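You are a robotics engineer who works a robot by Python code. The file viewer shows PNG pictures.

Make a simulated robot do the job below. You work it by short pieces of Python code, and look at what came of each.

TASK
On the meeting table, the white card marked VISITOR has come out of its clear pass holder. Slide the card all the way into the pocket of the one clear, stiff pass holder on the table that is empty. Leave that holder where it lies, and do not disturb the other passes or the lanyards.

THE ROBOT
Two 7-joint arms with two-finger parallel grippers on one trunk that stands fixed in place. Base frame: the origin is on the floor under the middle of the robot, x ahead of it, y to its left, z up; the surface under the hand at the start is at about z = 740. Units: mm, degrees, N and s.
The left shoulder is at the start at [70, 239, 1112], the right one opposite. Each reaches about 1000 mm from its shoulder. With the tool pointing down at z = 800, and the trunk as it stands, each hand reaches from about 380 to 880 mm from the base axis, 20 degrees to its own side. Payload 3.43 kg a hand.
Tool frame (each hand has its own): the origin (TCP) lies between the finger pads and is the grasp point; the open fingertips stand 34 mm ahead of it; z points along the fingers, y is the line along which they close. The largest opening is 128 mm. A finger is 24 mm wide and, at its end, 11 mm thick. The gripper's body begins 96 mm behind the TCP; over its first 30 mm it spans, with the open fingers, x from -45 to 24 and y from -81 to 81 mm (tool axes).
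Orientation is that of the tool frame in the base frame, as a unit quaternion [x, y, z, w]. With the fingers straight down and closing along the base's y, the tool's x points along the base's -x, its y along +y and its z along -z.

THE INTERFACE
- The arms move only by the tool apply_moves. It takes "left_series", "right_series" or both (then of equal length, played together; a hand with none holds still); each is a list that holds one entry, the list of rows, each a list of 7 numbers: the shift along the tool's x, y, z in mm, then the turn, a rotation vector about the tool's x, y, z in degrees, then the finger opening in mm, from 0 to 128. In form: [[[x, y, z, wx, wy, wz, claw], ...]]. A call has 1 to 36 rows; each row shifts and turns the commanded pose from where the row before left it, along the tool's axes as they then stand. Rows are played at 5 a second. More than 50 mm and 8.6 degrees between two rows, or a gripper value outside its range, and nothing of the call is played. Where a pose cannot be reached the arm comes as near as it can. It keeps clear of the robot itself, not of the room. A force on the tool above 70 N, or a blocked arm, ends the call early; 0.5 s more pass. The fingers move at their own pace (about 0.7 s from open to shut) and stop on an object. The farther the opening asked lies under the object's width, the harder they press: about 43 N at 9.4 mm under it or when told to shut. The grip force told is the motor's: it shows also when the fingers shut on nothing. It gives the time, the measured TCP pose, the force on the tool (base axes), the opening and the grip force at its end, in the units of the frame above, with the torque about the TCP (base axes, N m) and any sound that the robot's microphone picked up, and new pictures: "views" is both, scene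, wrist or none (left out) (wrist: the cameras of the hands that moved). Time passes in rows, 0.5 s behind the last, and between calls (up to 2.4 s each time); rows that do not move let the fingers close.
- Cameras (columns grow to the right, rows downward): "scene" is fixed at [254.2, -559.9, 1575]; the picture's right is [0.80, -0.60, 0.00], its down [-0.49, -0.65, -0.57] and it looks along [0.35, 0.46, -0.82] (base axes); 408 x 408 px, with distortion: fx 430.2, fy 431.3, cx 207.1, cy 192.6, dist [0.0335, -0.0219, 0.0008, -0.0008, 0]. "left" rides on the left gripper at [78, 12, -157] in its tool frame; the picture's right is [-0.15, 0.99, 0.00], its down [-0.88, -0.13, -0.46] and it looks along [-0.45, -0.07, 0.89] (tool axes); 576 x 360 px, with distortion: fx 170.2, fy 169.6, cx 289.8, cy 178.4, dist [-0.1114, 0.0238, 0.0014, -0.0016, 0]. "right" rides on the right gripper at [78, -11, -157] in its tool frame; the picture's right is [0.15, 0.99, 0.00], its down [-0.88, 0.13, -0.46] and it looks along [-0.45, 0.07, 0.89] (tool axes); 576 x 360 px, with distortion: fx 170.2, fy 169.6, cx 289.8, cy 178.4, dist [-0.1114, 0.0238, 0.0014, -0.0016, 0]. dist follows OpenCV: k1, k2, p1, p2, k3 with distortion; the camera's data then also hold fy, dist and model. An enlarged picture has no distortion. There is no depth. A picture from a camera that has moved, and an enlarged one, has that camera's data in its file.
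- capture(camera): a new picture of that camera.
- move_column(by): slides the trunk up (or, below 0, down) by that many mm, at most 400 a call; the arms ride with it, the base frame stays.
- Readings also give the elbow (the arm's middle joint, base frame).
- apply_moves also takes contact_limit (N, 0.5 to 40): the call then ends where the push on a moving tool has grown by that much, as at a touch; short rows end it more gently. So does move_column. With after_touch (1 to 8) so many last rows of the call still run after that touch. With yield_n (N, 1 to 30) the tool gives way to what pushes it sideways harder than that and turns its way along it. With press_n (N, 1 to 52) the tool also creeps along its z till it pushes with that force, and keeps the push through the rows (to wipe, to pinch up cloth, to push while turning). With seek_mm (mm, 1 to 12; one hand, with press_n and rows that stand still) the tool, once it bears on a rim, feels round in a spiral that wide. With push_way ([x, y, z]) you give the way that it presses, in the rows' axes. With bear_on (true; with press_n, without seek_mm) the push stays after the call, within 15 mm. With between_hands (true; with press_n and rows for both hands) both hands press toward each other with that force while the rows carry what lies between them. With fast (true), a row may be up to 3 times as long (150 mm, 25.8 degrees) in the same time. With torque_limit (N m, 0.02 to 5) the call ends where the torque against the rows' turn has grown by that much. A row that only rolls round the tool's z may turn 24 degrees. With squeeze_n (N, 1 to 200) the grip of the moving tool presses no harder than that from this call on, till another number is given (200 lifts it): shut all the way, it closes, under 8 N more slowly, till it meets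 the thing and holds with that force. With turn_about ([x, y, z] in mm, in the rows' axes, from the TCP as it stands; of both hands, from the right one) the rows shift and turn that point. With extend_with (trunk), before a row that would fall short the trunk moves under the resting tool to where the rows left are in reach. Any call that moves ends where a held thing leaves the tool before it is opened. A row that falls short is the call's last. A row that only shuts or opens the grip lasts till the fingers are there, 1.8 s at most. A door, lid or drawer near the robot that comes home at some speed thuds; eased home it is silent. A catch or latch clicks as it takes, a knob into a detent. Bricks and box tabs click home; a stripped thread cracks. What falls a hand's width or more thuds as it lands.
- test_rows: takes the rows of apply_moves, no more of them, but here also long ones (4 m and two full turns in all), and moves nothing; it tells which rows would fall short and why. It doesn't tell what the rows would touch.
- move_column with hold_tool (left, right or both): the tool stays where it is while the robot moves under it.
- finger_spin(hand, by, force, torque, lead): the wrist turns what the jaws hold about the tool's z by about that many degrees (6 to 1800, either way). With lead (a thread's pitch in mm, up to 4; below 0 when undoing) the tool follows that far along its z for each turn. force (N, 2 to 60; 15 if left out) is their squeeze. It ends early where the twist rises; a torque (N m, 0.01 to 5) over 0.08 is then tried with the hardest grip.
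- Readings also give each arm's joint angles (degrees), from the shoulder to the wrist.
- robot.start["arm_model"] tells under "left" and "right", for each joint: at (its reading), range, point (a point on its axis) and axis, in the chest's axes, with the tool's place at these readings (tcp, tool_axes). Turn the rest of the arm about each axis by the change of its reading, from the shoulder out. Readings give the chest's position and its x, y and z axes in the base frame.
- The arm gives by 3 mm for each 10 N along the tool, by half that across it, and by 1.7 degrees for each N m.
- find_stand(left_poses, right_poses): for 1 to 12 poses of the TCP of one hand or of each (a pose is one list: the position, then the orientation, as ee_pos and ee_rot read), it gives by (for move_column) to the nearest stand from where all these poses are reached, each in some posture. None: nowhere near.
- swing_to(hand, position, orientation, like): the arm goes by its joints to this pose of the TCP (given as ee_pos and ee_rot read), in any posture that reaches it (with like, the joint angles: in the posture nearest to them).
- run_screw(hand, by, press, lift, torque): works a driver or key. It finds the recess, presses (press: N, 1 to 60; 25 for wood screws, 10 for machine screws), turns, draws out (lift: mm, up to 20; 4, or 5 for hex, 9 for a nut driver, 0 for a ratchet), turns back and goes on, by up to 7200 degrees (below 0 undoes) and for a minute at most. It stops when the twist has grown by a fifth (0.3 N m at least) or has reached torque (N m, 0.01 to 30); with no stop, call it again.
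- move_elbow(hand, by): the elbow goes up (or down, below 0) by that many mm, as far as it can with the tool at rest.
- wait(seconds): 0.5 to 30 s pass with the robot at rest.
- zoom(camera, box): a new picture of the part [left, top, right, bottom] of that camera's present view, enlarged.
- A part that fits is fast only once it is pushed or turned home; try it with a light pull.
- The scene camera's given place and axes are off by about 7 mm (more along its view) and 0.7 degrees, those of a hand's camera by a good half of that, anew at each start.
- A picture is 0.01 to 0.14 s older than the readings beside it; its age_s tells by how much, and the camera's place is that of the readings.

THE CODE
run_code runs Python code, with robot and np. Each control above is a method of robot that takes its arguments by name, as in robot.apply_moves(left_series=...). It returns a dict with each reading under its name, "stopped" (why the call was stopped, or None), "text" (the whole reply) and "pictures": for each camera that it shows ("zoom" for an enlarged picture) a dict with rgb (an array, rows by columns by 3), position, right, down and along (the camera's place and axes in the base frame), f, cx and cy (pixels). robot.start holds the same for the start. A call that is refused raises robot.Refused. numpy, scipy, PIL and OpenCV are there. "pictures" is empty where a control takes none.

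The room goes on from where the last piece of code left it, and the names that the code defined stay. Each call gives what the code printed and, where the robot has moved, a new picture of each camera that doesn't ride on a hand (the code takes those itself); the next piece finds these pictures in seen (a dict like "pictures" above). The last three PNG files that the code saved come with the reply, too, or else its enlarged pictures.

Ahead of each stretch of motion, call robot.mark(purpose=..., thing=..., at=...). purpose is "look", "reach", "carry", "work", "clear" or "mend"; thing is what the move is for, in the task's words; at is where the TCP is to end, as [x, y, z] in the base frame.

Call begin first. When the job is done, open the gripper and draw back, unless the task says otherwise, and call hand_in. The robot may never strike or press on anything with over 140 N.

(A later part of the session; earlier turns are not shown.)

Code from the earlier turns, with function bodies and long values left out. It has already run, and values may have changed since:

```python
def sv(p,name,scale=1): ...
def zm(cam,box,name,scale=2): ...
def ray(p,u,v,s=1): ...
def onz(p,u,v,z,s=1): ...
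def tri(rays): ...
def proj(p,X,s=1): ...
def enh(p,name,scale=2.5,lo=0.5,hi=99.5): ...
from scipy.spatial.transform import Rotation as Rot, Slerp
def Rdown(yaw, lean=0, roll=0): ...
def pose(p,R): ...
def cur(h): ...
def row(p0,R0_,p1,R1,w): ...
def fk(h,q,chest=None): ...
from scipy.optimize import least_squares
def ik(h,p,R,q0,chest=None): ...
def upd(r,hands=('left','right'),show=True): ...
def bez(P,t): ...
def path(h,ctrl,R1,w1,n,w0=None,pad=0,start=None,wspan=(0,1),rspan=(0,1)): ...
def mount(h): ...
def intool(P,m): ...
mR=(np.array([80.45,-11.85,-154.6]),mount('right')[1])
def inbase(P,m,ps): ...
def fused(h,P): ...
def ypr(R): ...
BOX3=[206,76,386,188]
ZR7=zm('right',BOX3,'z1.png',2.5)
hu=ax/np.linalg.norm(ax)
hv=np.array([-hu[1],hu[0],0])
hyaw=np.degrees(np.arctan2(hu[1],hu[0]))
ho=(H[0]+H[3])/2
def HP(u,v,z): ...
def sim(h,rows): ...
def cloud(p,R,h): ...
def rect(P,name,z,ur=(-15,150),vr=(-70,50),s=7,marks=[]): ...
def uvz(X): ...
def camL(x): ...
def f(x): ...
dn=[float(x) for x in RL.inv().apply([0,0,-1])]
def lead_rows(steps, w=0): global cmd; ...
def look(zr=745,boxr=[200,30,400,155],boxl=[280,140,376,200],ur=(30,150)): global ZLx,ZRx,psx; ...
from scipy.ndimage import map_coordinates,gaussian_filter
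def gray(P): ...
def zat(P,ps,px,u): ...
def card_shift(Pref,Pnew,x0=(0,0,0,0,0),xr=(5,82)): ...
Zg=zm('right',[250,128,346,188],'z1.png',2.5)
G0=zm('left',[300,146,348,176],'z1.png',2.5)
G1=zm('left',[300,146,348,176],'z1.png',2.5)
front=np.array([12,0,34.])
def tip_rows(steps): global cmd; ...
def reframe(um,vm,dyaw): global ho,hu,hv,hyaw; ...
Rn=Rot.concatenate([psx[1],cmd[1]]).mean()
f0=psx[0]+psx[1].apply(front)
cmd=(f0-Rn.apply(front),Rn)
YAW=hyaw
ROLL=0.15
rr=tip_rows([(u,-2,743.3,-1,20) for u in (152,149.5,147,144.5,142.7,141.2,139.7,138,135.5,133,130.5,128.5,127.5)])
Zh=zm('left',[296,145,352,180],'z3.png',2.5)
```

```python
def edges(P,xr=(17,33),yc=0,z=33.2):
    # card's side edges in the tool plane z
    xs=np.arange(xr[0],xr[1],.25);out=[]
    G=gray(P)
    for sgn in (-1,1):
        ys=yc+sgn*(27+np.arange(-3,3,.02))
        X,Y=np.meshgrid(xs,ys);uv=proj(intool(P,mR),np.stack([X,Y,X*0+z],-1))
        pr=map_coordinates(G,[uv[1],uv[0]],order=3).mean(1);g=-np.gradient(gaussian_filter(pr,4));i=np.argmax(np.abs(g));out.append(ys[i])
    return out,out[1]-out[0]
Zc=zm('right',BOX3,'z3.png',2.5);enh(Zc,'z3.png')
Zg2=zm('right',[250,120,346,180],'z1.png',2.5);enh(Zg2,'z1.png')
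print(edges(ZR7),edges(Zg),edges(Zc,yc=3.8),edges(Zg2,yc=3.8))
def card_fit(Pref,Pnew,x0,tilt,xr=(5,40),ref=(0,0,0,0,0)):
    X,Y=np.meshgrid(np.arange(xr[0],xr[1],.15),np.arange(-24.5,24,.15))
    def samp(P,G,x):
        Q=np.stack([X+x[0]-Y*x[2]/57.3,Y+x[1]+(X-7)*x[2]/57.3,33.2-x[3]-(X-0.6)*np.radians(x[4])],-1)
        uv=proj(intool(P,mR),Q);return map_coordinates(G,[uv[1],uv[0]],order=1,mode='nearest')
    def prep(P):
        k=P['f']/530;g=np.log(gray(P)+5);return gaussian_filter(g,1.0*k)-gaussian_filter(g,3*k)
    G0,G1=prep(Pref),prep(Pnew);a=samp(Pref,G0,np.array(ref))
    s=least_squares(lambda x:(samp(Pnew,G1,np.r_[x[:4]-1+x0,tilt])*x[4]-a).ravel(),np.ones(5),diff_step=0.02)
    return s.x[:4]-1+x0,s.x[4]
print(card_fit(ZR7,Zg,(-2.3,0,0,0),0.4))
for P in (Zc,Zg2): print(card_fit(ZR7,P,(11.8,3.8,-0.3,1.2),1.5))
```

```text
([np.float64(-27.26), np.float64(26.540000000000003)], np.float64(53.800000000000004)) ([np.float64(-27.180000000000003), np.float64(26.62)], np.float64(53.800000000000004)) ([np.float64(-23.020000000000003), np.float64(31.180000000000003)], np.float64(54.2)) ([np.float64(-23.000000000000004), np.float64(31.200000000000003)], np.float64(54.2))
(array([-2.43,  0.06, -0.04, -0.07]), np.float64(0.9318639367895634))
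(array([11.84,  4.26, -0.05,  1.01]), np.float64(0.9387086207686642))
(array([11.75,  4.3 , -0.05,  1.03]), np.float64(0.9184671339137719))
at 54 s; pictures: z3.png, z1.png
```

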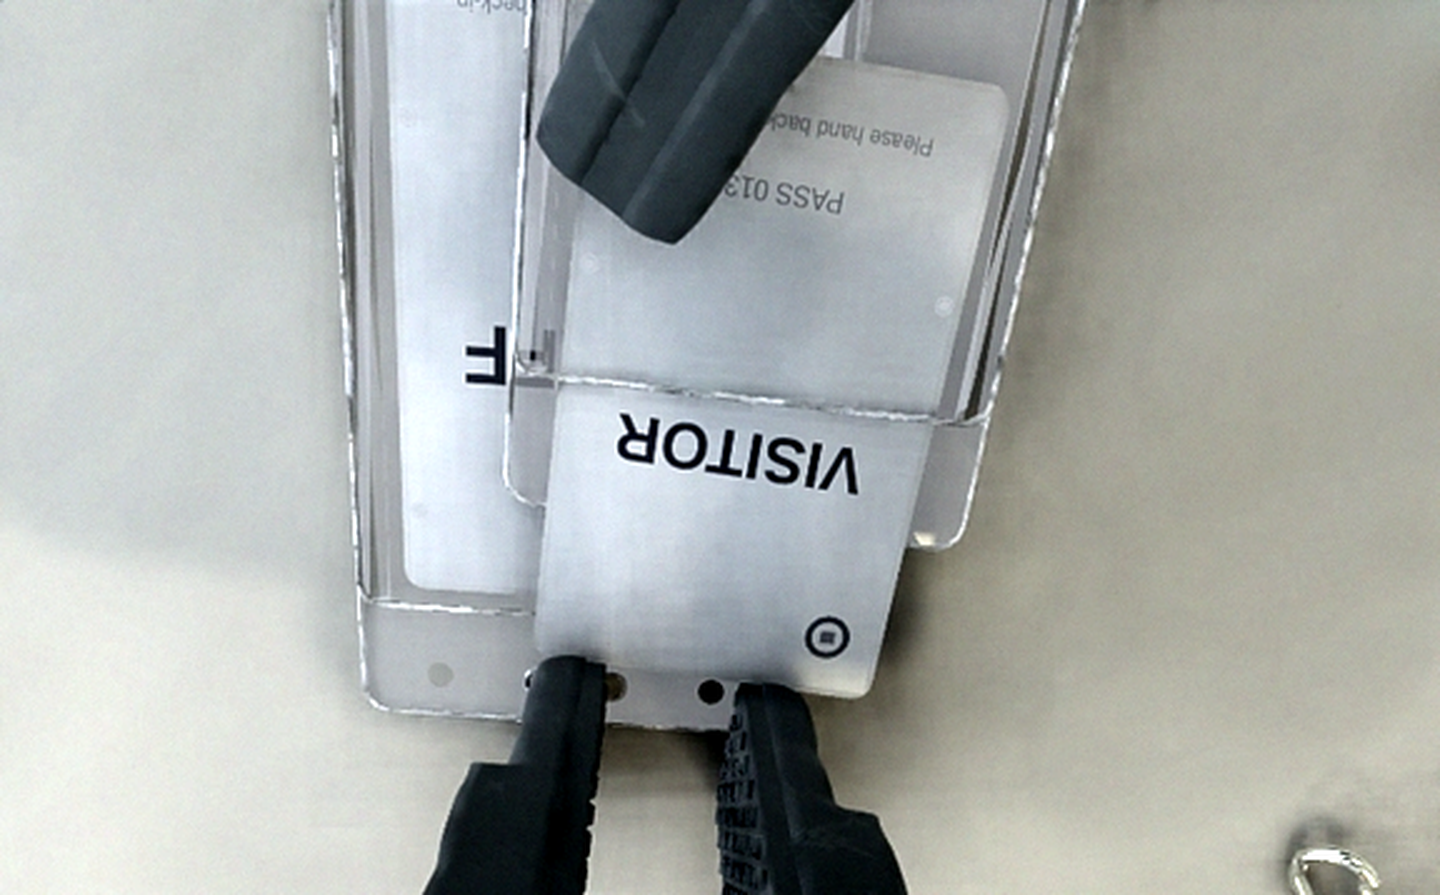

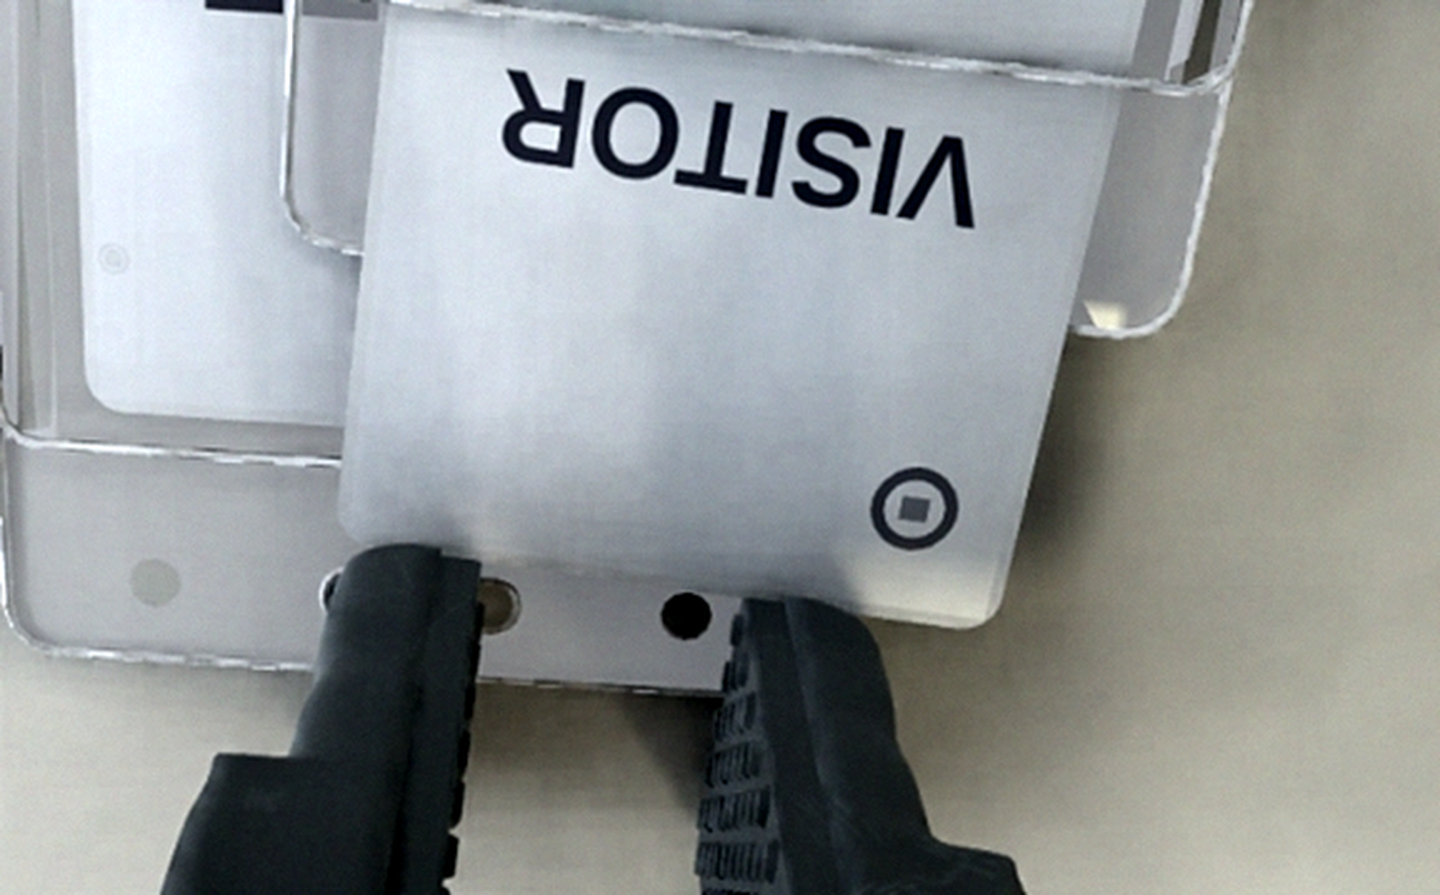

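```python
robot.mark(purpose='work',thing='the empty clear pass holder, held in place',at=[float(x) for x in cur('left')[0]])
r=upd(robot.apply_moves(left_series=[[[0,0,0,0,0,0,0]]*4],press_n=28,push_way=dn,bear_on=True))
f0=HP(128.1,-3.84,743.3);Rn=Rdown(hyaw-0.35,-1.25,0.05);cmd=(f0-Rn.apply(front),Rn)
reframe(85.7,0.55,1.55);print(uvz(f0))
u0,v0,_=uvz(f0);ROLL=0
YAW=hyaw-1.3;rr=tip_rows([(u0+0.8,v0,743.8,-1.1,20)])
YAW=hyaw-0.7;rr+=tip_rows([(u0+0.4,v0,744.1,-1,20)])
YAW=hyaw-0.1;rr+=tip_rows([(u,v0,744.1,-1,20) for u in (131.5,129,126.5,124,121.5,119,116.5,114.2,112.7)])
robot.mark(purpose='work',thing='the white card marked VISITOR, into the pocket',at=[float(x) for x in HP(102.5,v0,778.5)])
r=upd(robot.apply_moves(right_series=[rr],contact_limit=9))
look(boxr=[190,40,410,178],ur=(10,140))
Zg2=zm('right',[250,120,346,180],'z3.png',2.5);enh(Zg2,'z3.png')
print(edges(Zg2,yc=4),card_fit(ZR7,Zg2,(11.8,4.2,0,0.2),1.3))
```

```text
t 55.3 stopped: None chest [1.3, -0.8, 1009.8]
left [ 492.2 -437.3  776.4] yaw -75.29 lean -47.55 roll -0.36 F [0.6, 0.2, 28.4] T [-0.45, -0.13, 0.0] w 0.1 33.4 [77.9, -18.8, -88.8, 79.0, -124.1, 49.5, -150.4]
right [ 564.4 -512.8  777.8] yaw -48.16 lean -1.48 roll 0.22 F [1.4, -2.5, 0.1] T [-0.08, -0.04, -0.01] w 20.2 0.0 [91.1, 70.3, -90.7, 97.7, -91.3, 90.0, -104.3]
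[132.77  -5.54 743.3 ]
t 57.9 stopped: None chest [1.3, -0.9, 1009.7]
left [ 492.2 -437.2  776.4] yaw -75.39 lean -47.65 roll -0.30 F [1.2, -1.5, 26.8] T [-0.45, -0.1, -0.01] w 0.1 33.7 [77.8, -18.7, -88.8, 79.1, -124.2, 49.4, -150.4]
right [ 551.8 -496.9  776.9] yaw -46.41 lean -1.40 roll -0.23 F [1.9, -1.0, -0.3] T [-0.08, -0.08, -0.04] w 20.2 0.1 [90.8, 71.2, -90.2, 101.6, -90.9, 89.9, -103.2]
tcp [123.58  -3.84 777.77] [-46.45  -1.34  -0.25] lead [ 38.9   -4.   741.78] front [112.38  -3.67 743.5 ] cmd [124.1   -5.56 778.3 ]
([np.float64(-22.340000000000003), np.float64(31.480000000000004)], np.float64(53.82000000000001)) (array([11.72,  4.94, -0.07, -0.26]), np.float64(0.9932858317393898))
at 58 s; pictures: scene, z1.png, z2.png, z3.png
```

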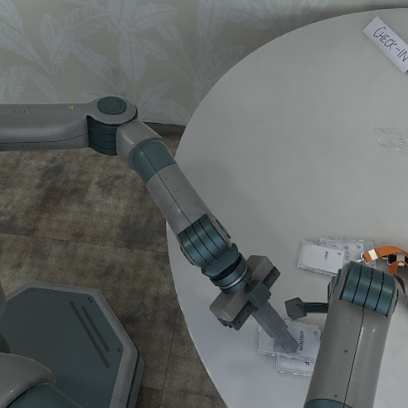

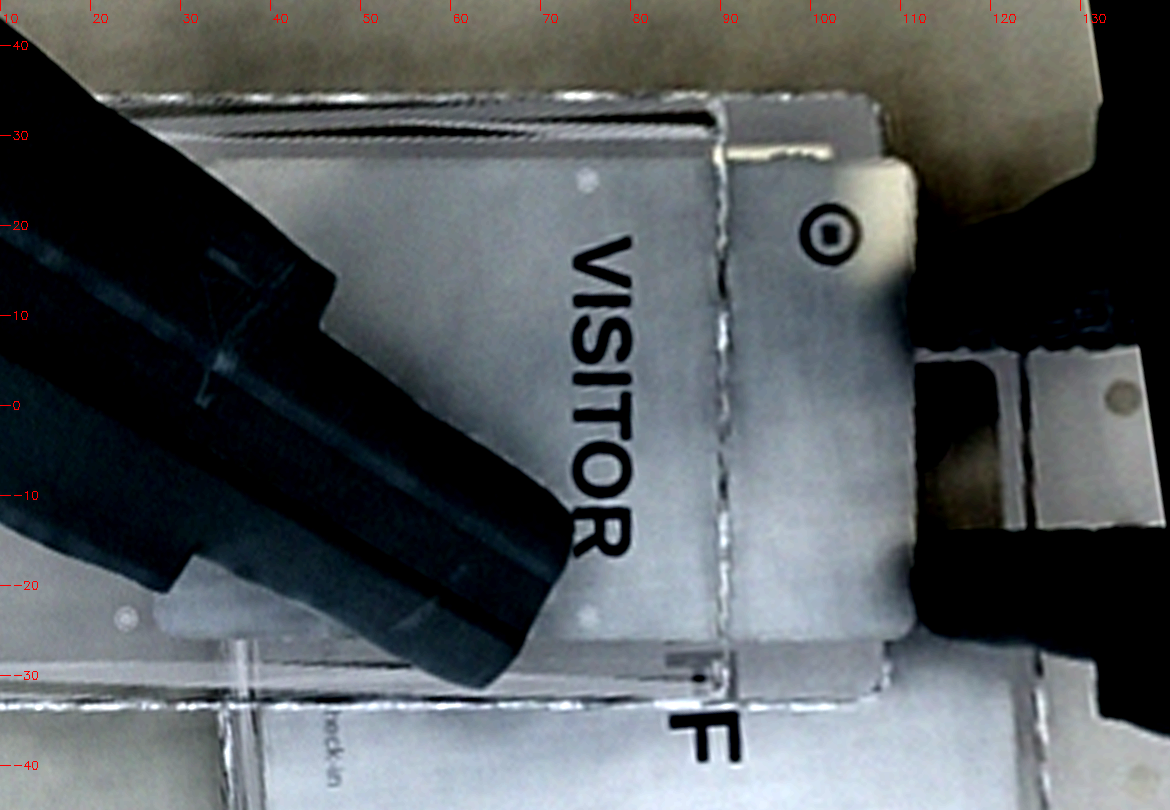

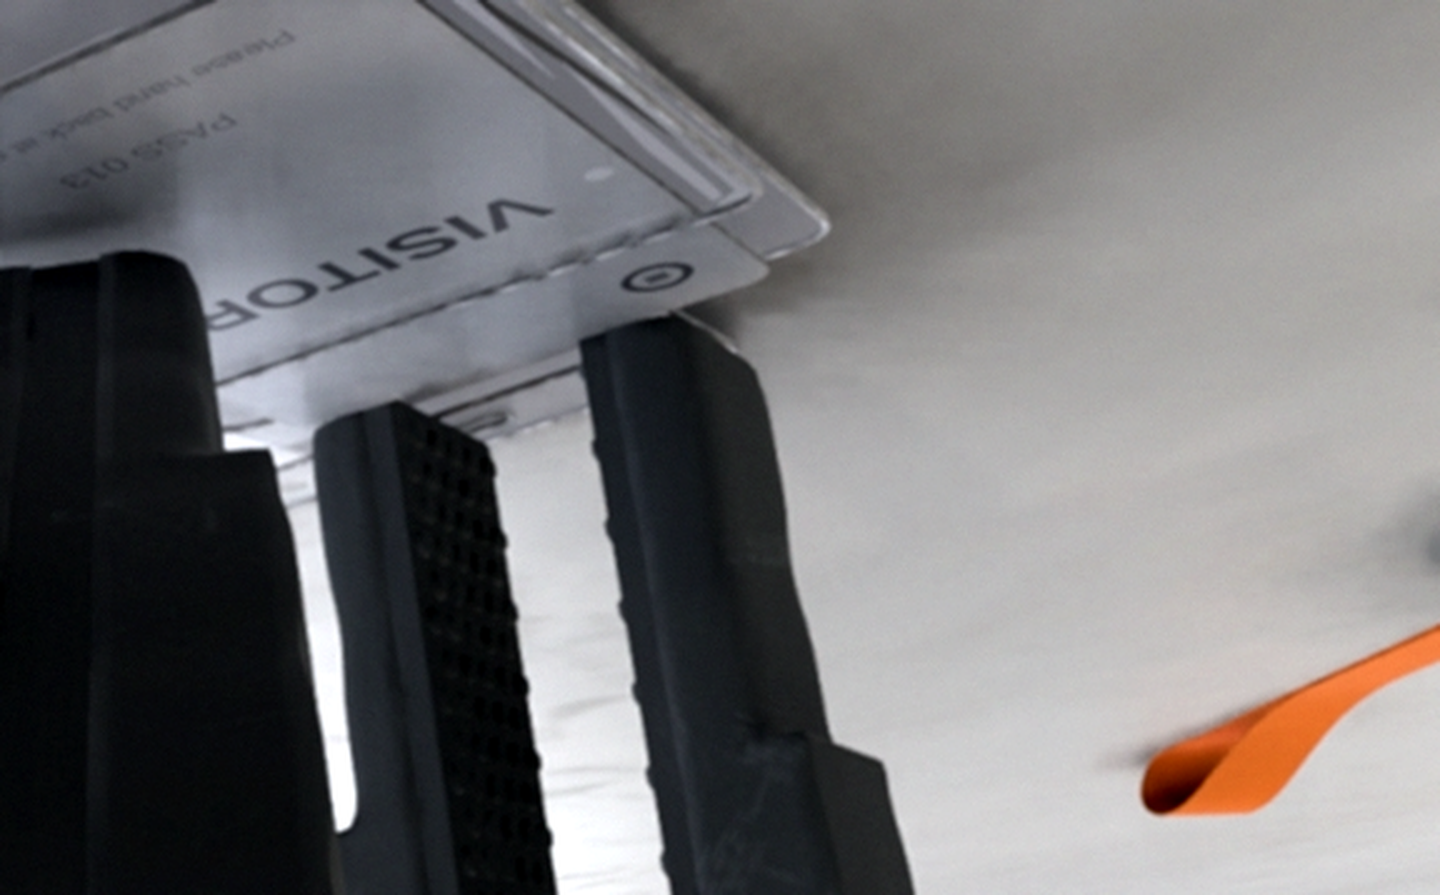

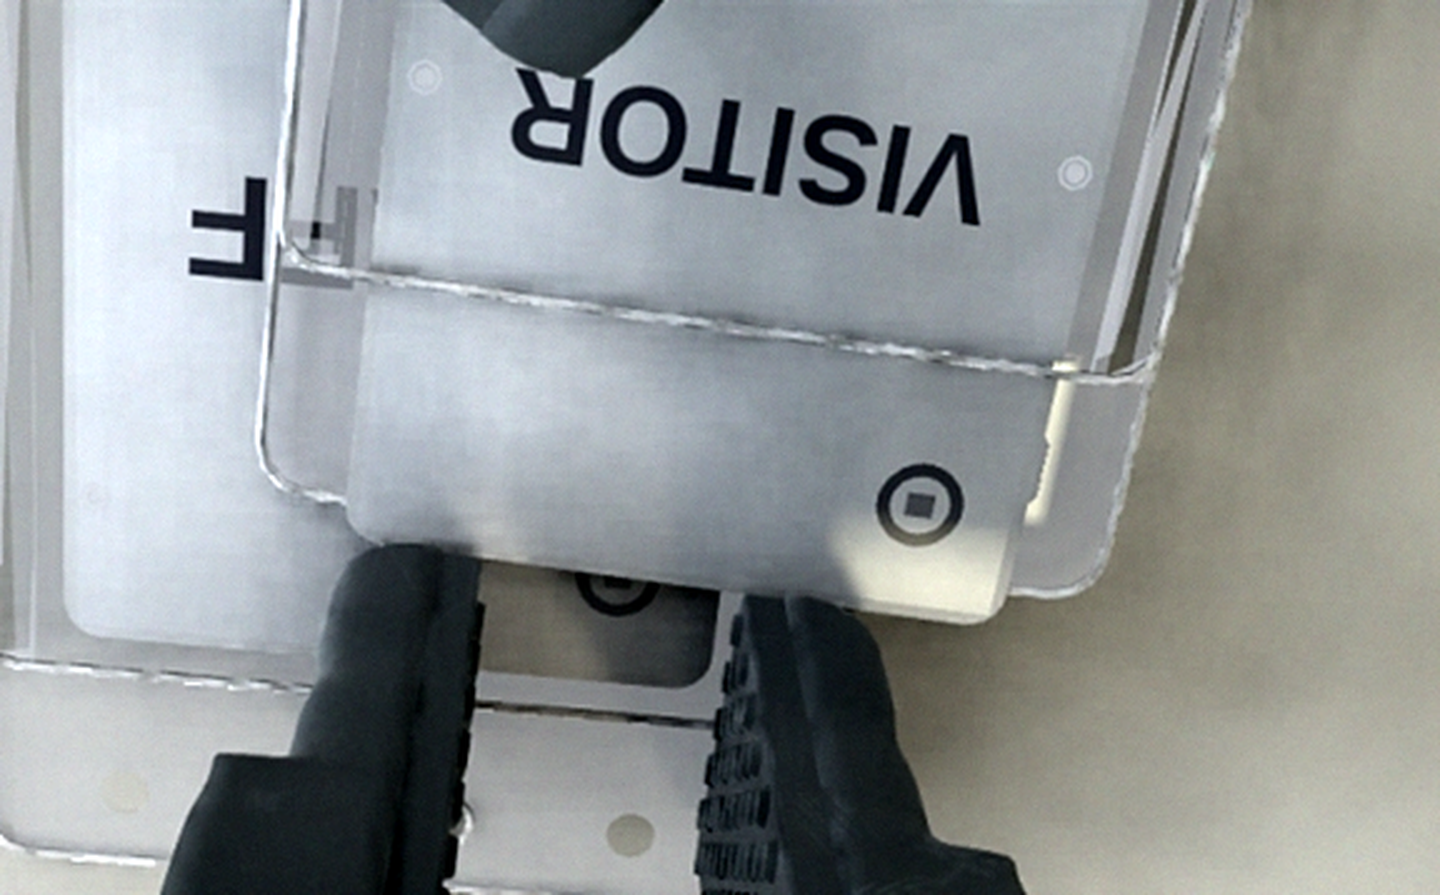

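```python
ROLL=0.1
rr=tip_rows([(u,v0,744.0,-1,20) for u in (111.6,110.6,109.8,109,108.2,107.4,106.5,105.3,103.7)])
r=upd(robot.apply_moves(right_series=[rr],contact_limit=12))
look(boxr=[190,40,410,178],ur=(0,130))
Zg2=zm('right',[250,120,346,180],'z3.png',2.5);enh(Zg2,'z3.png')
print(edges(Zg2,yc=4,xr=(16,22)),card_fit(ZR7,Zg2,(11.8,4.9,0,-0.2),1.3))
```

```text
t 60.2 stopped: None chest [1.4, -1.1, 1009.7]
left [ 492.2 -437.2  776.4] yaw -75.39 lean -47.65 roll -0.30 F [-0.2, 0.0, 26.9] T [-0.45, -0.11, -0.04] w 0.1 32.9 [77.8, -18.7, -88.7, 79.1, -124.2, 49.4, -150.3]
right [ 545.3 -490.6  777.5] yaw -46.16 lean -1.47 roll 0.24 F [4.8, -4.8, -0.1] T [-0.19, -0.17, -0.03] w 20.2 0.1 [90.8, 71.3, -90.1, 103.3, -91.3, 90.5, -101.8]
tcp [115.62  -4.31 778.03] [-46.23  -1.46   0.29] lead [ 31.01  -5.15 741.86] front [104.49  -4.51 743.74] cmd [115.1  -5.5 778.2]
([np.float64(-21.64), np.float64(31.200000000000003)], np.float64(52.84)) (array([11.56,  5.68,  0.13, -0.55]), np.float64(0.9600180215460283))
at 60 s; pictures: scene, z1.png, z2.png, z3.png
```

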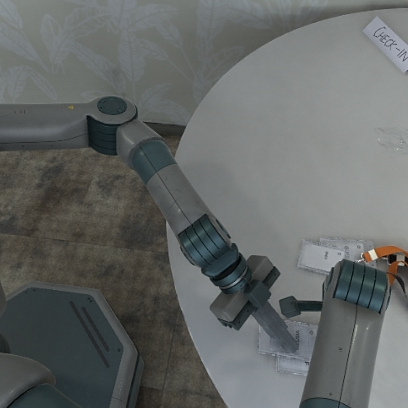

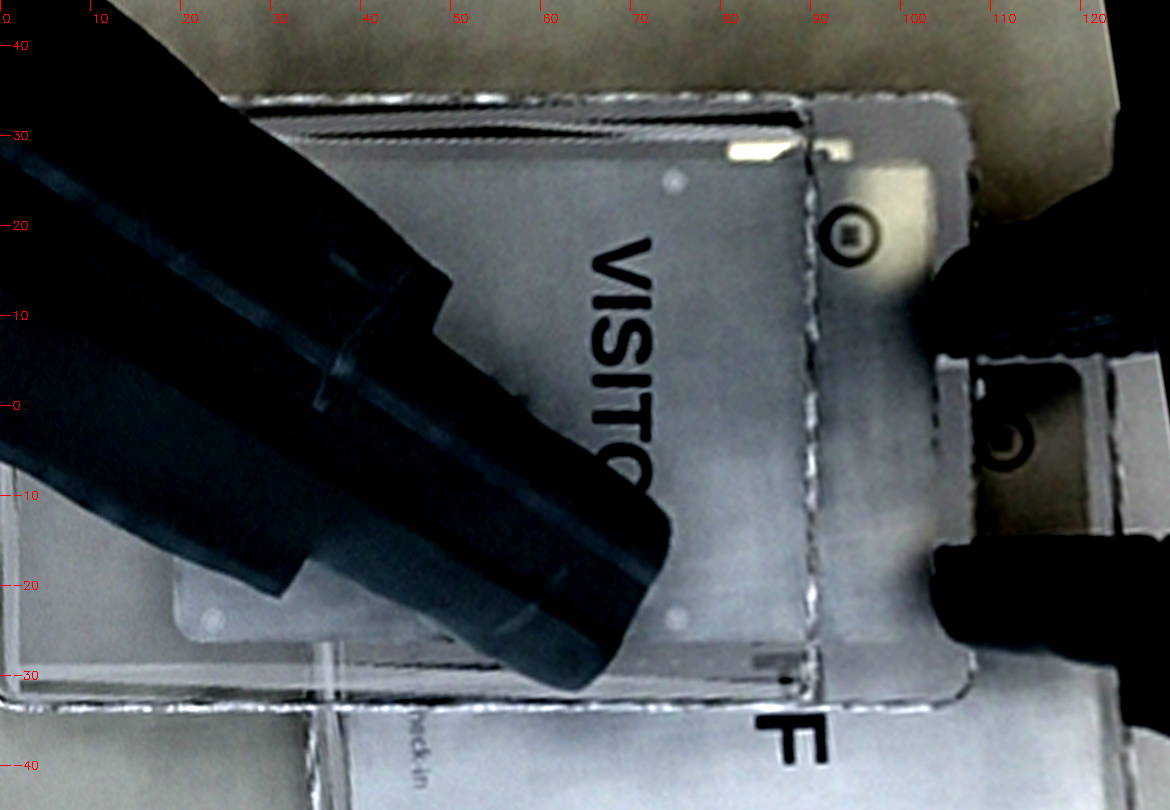

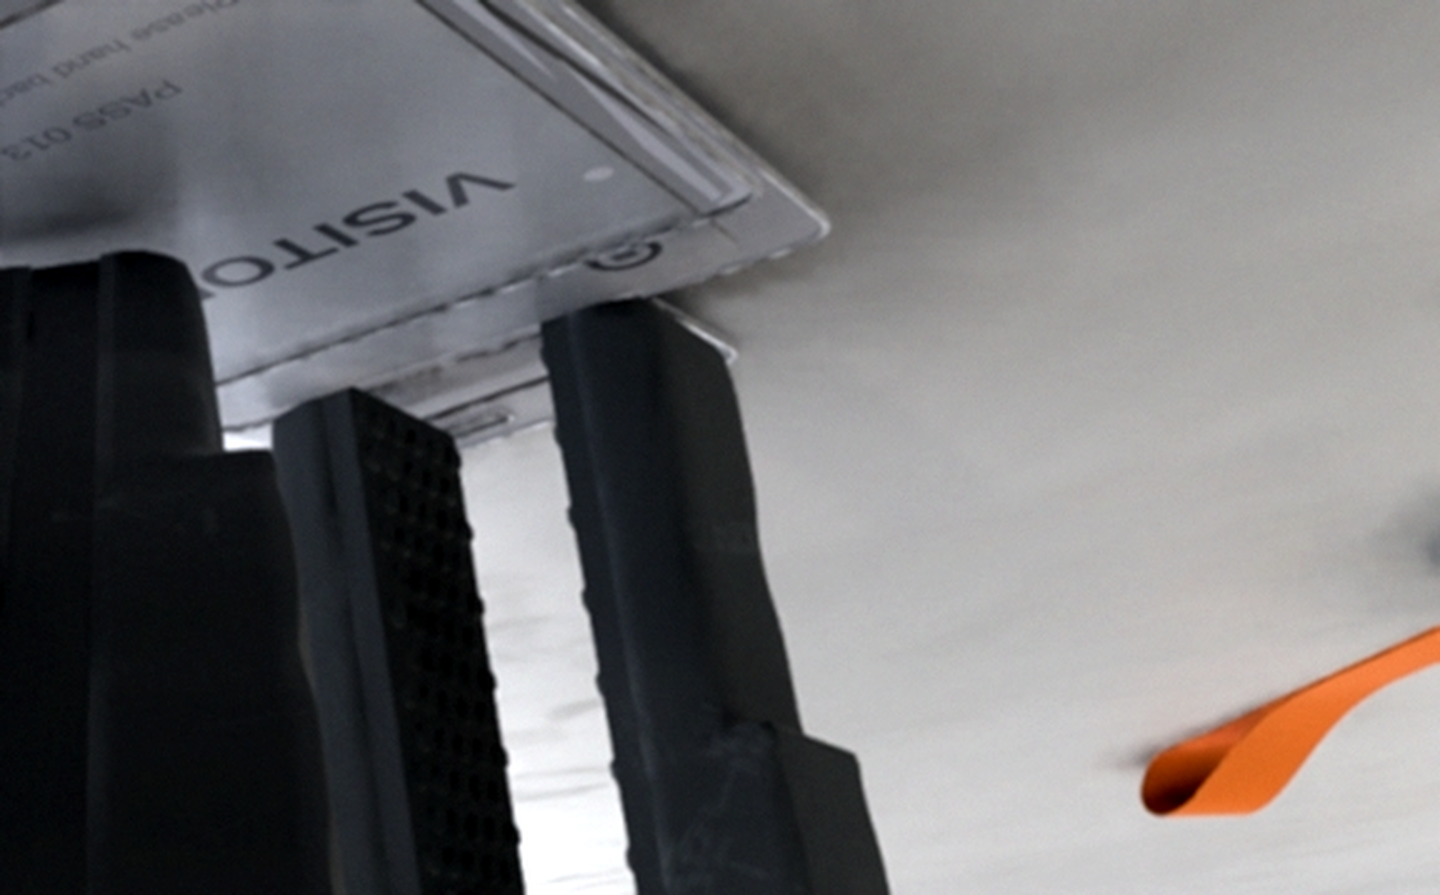

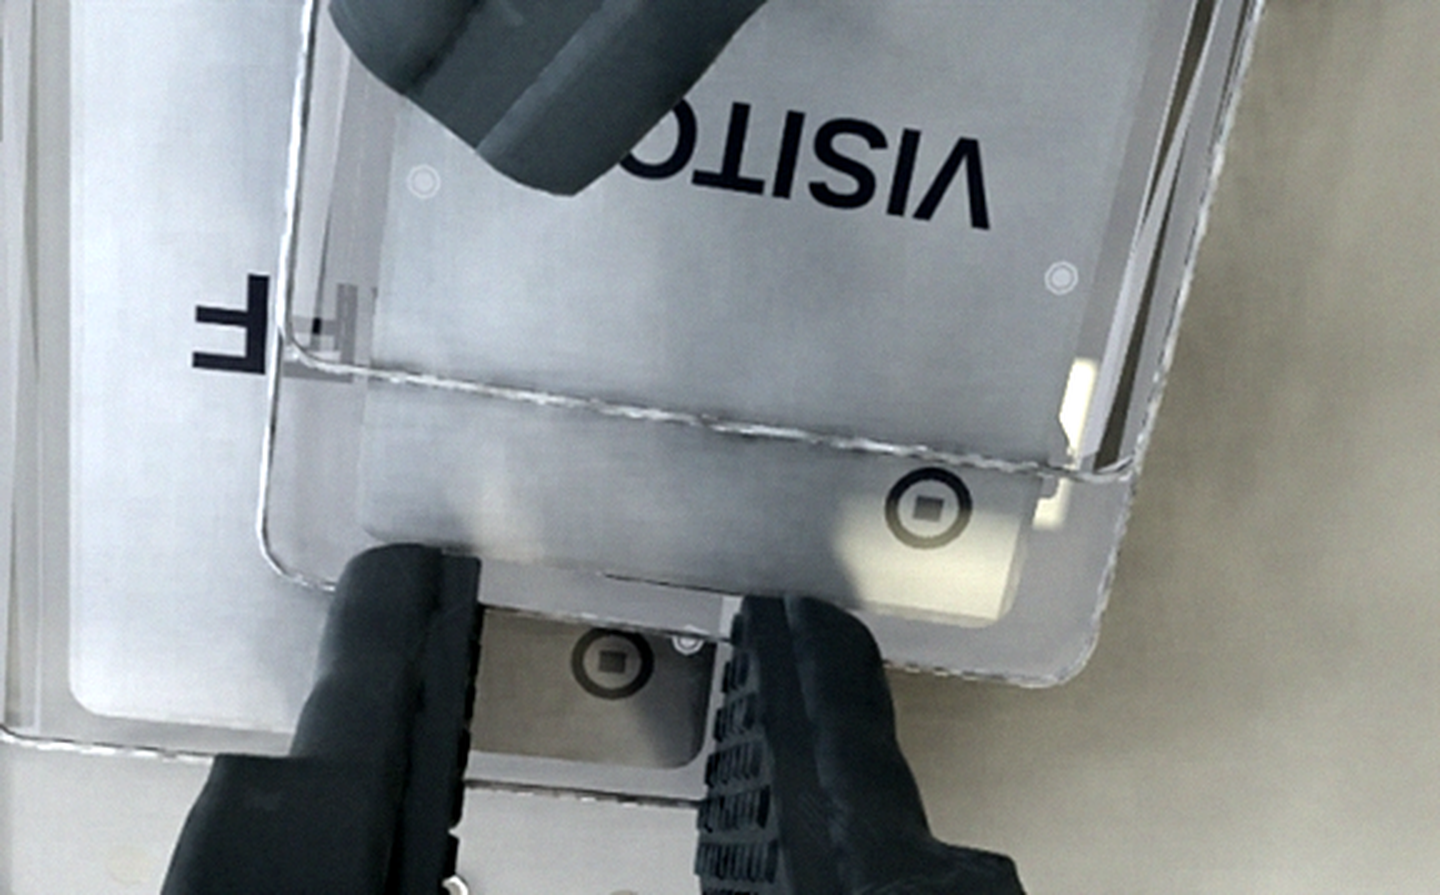

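```python
ROLL=0.0
rr=tip_rows([(102,v0,743.9,-1,20),(99.7,v0,743.8,-1,20)]+[(u,v0,743.75,-.9,20) for u in (97.3,95,93.2,91.9,91,90.3,89.7)])
r=upd(robot.apply_moves(right_series=[rr],contact_limit=7));print(r['text'][-200:])
look(boxr=[190,40,410,178],ur=(-10,120))
Zg2=zm('right',[250,120,346,180],'z3.png',2.5);enh(Zg2,'z3.png')
```

```text
t 62.5 stopped: None chest [1.3, -1.0, 1009.7]
left [ 492.2 -437.1  776.4] yaw -75.24 lean -47.64 roll -0.24 F [-0.6, -0.3, 27.7] T [-0.46, -0.12, -0.03] w 0.1 33.0 [77.8, -18.7, -88.7, 79.1, -124.1, 49.4, -150.4]
right [ 536.2 -481.2  778.7] yaw -46.41 lean -1.34 roll -0.08 F [5.0, -5.6, 0.8] T [-0.17, -0.16, -0.01] w 20.2 0.1 [90.6, 72.1, -89.9, 106.0, -91.1, 90.3, -99.8]
rn about the tool's z of: [270.0, -70.0]
trunk travel left (down, up): [-491.0, 449.0]
chest position: [1.3, -1.0, 1009.7]
chest axes: [[1.0, 0.0, -0.0021], [0.0, 1.0, 0.0016], [0.0021, -0.0016, 1.0]]
tcp [101.45  -4.99 778.47] [-46.37  -1.36  -0.06] lead [ 16.78  -5.39 742.45] front [ 90.26  -4.95 744.19] cmd [101.16  -5.56 777.93]
at 63 s; pictures: scene, z1.png, z2.png, z3.png
```

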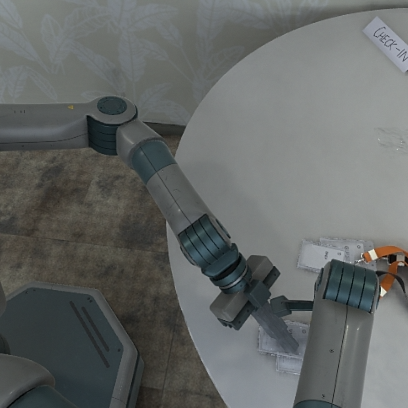

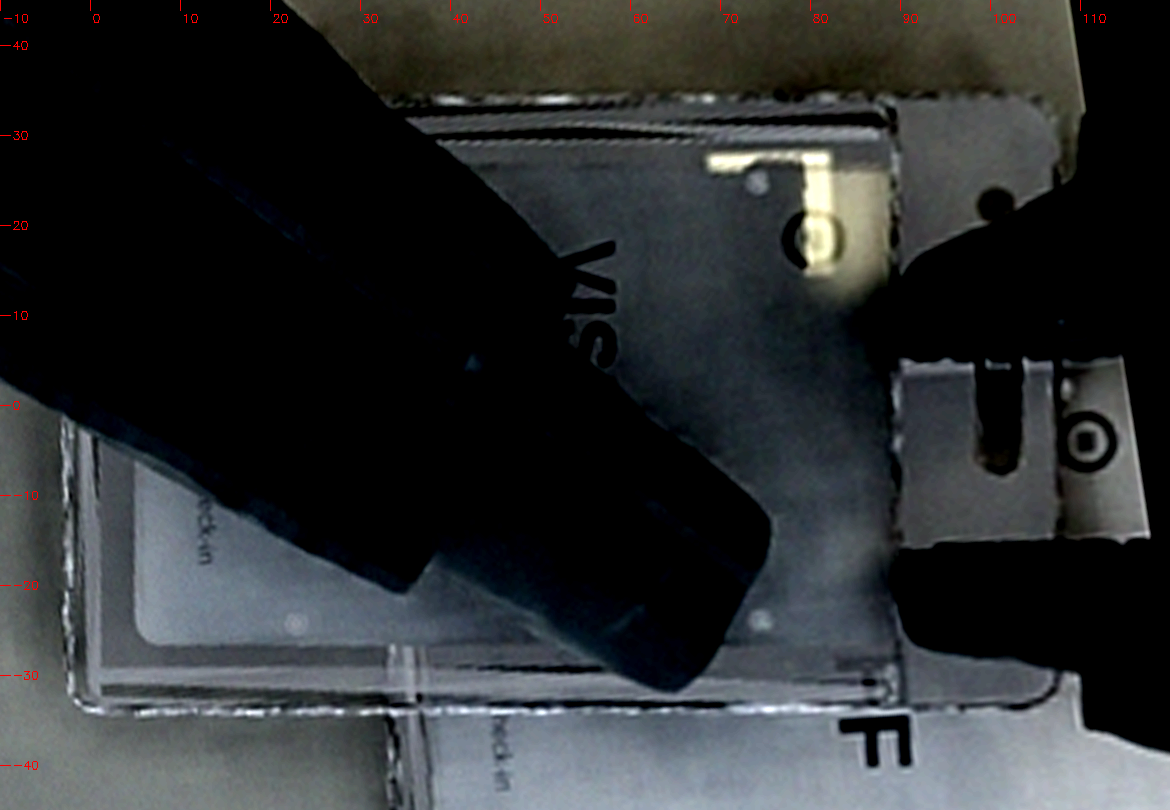

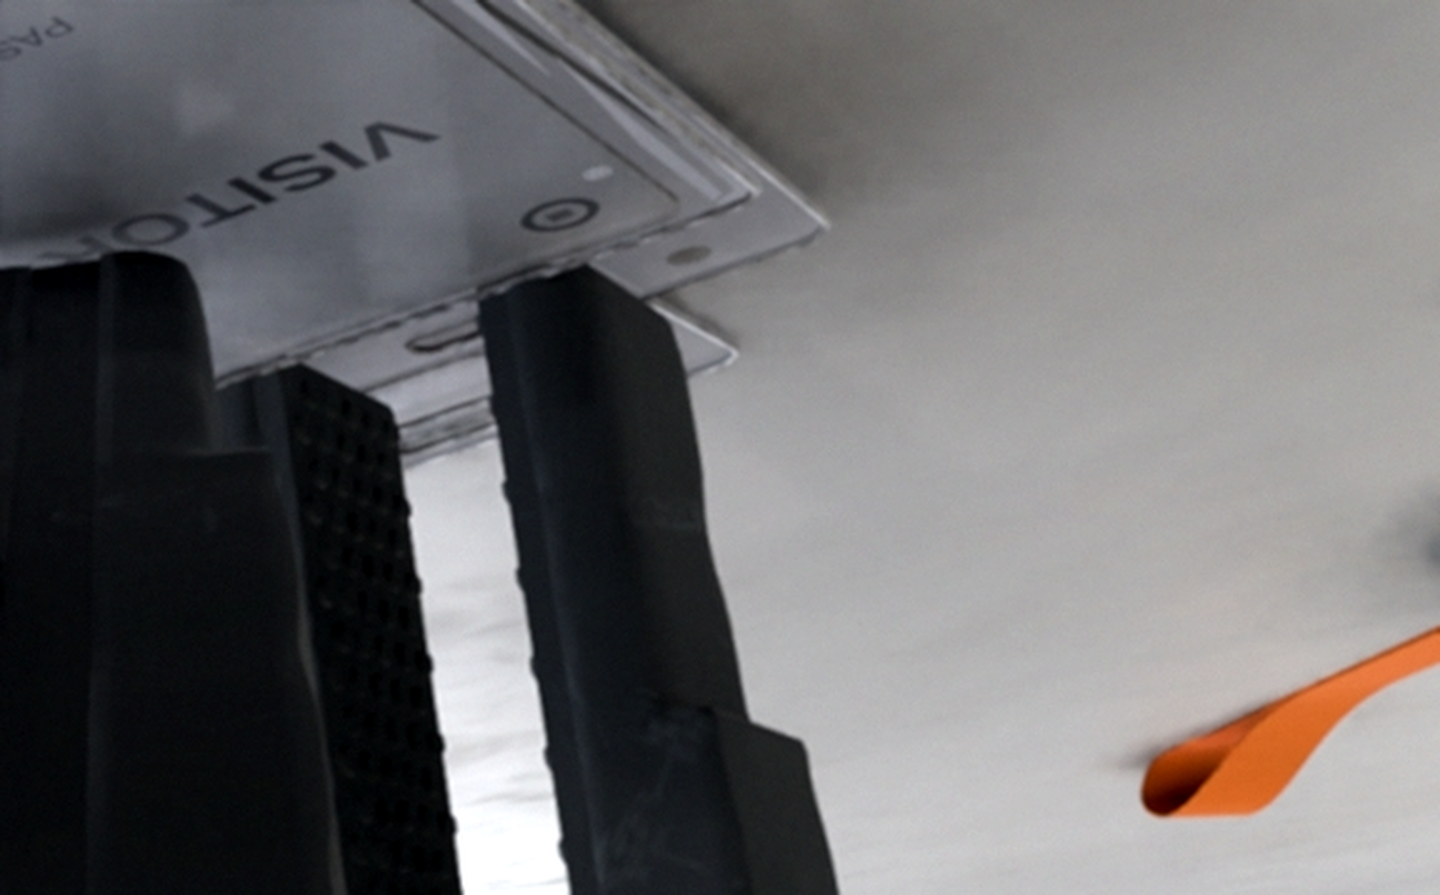

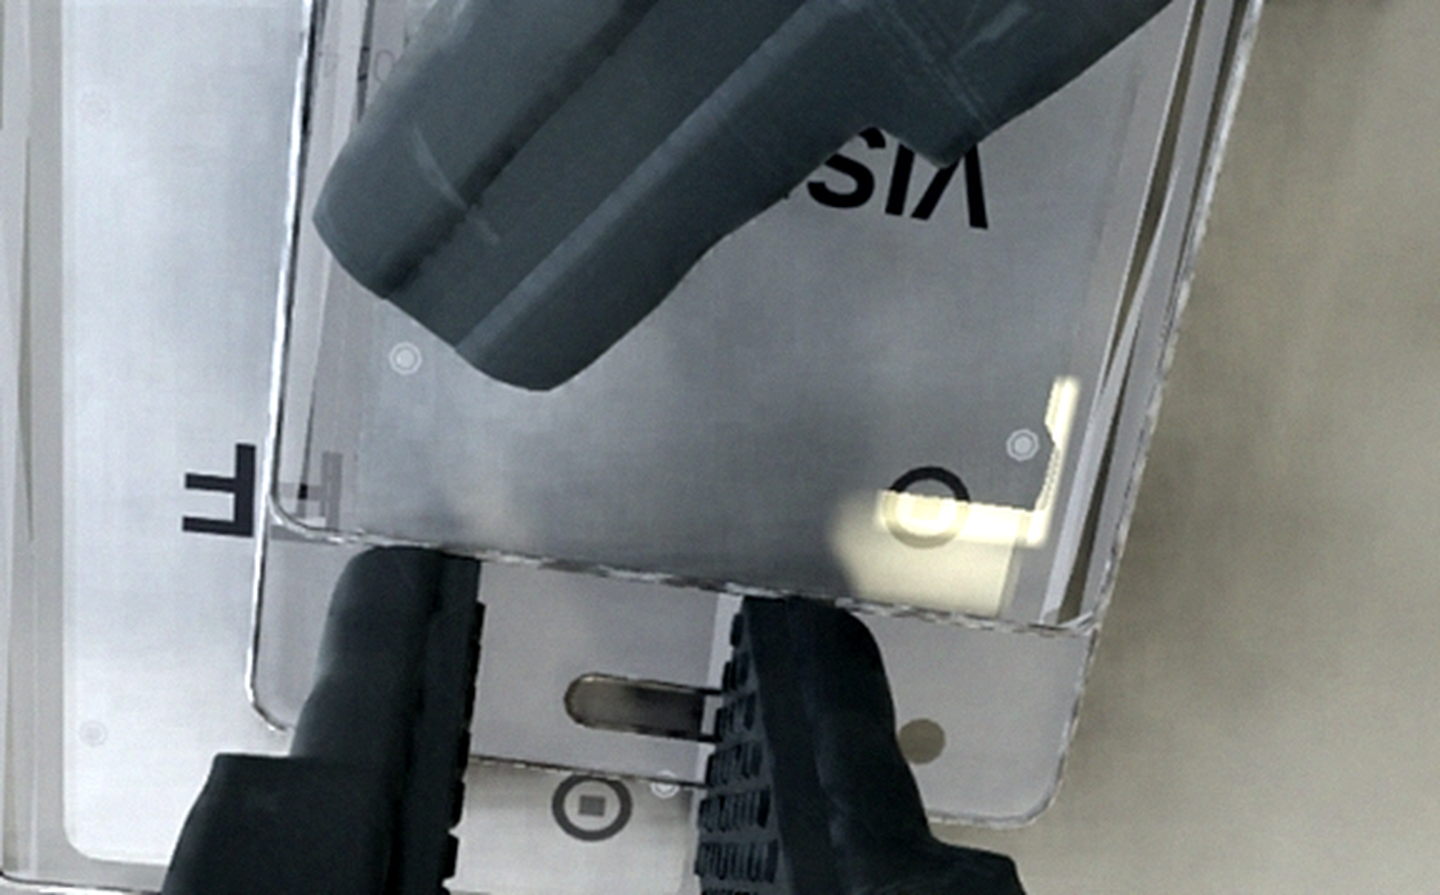

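```python
Zprev=Zg2
rr=tip_rows([(u,v0,743.72,-.9,20) for u in (89.35,89.0,88.7,88.4)])
r=upd(robot.apply_moves(right_series=[rr],contact_limit=6));print(r['text'][-200:])
look(boxr=[190,40,410,178],ur=(-10,120))
Zg2=zm('right',[250,120,346,180],'z3.png',2.5);enh(Zg2,'z3.png')
```

```text
t 63.5 stopped: None chest [1.4, -1.1, 1009.7]
left [ 492.2 -437.1  776.4] yaw -75.21 lean -47.72 roll -0.30 F [-0.7, 1.6, 28.0] T [-0.45, -0.08, 0.0] w 0.1 33.1 [77.8, -18.7, -88.7, 79.1, -124.1, 49.4, -150.4]
right [ 535.8 -480.9  778.8] yaw -46.41 lean -1.44 roll -0.12 F [5.9, -6.7, -0.2] T [-0.24, -0.2, 0.0] w 20.2 0.2 [90.6, 72.1, -89.8, 106.1, -91.1, 90.3, -99.6]
rn about the tool's z of: [270.0, -70.0]
trunk travel left (down, up): [-491.0, 449.0]
chest position: [1.4, -1.1, 1009.7]
chest axes: [[1.0, 0.0, -0.0021], [0.0, 1.0, 0.0017], [0.0021, -0.0017, 1.0]]
tcp [100.97  -5.04 778.55] [-46.37  -1.44  -0.08] lead [ 16.35  -5.43 742.42] front [ 89.83  -4.99 744.26] cmd [ 99.86  -5.56 777.9 ]
at 64 s; pictures: scene, z1.png, z2.png, z3.png
```

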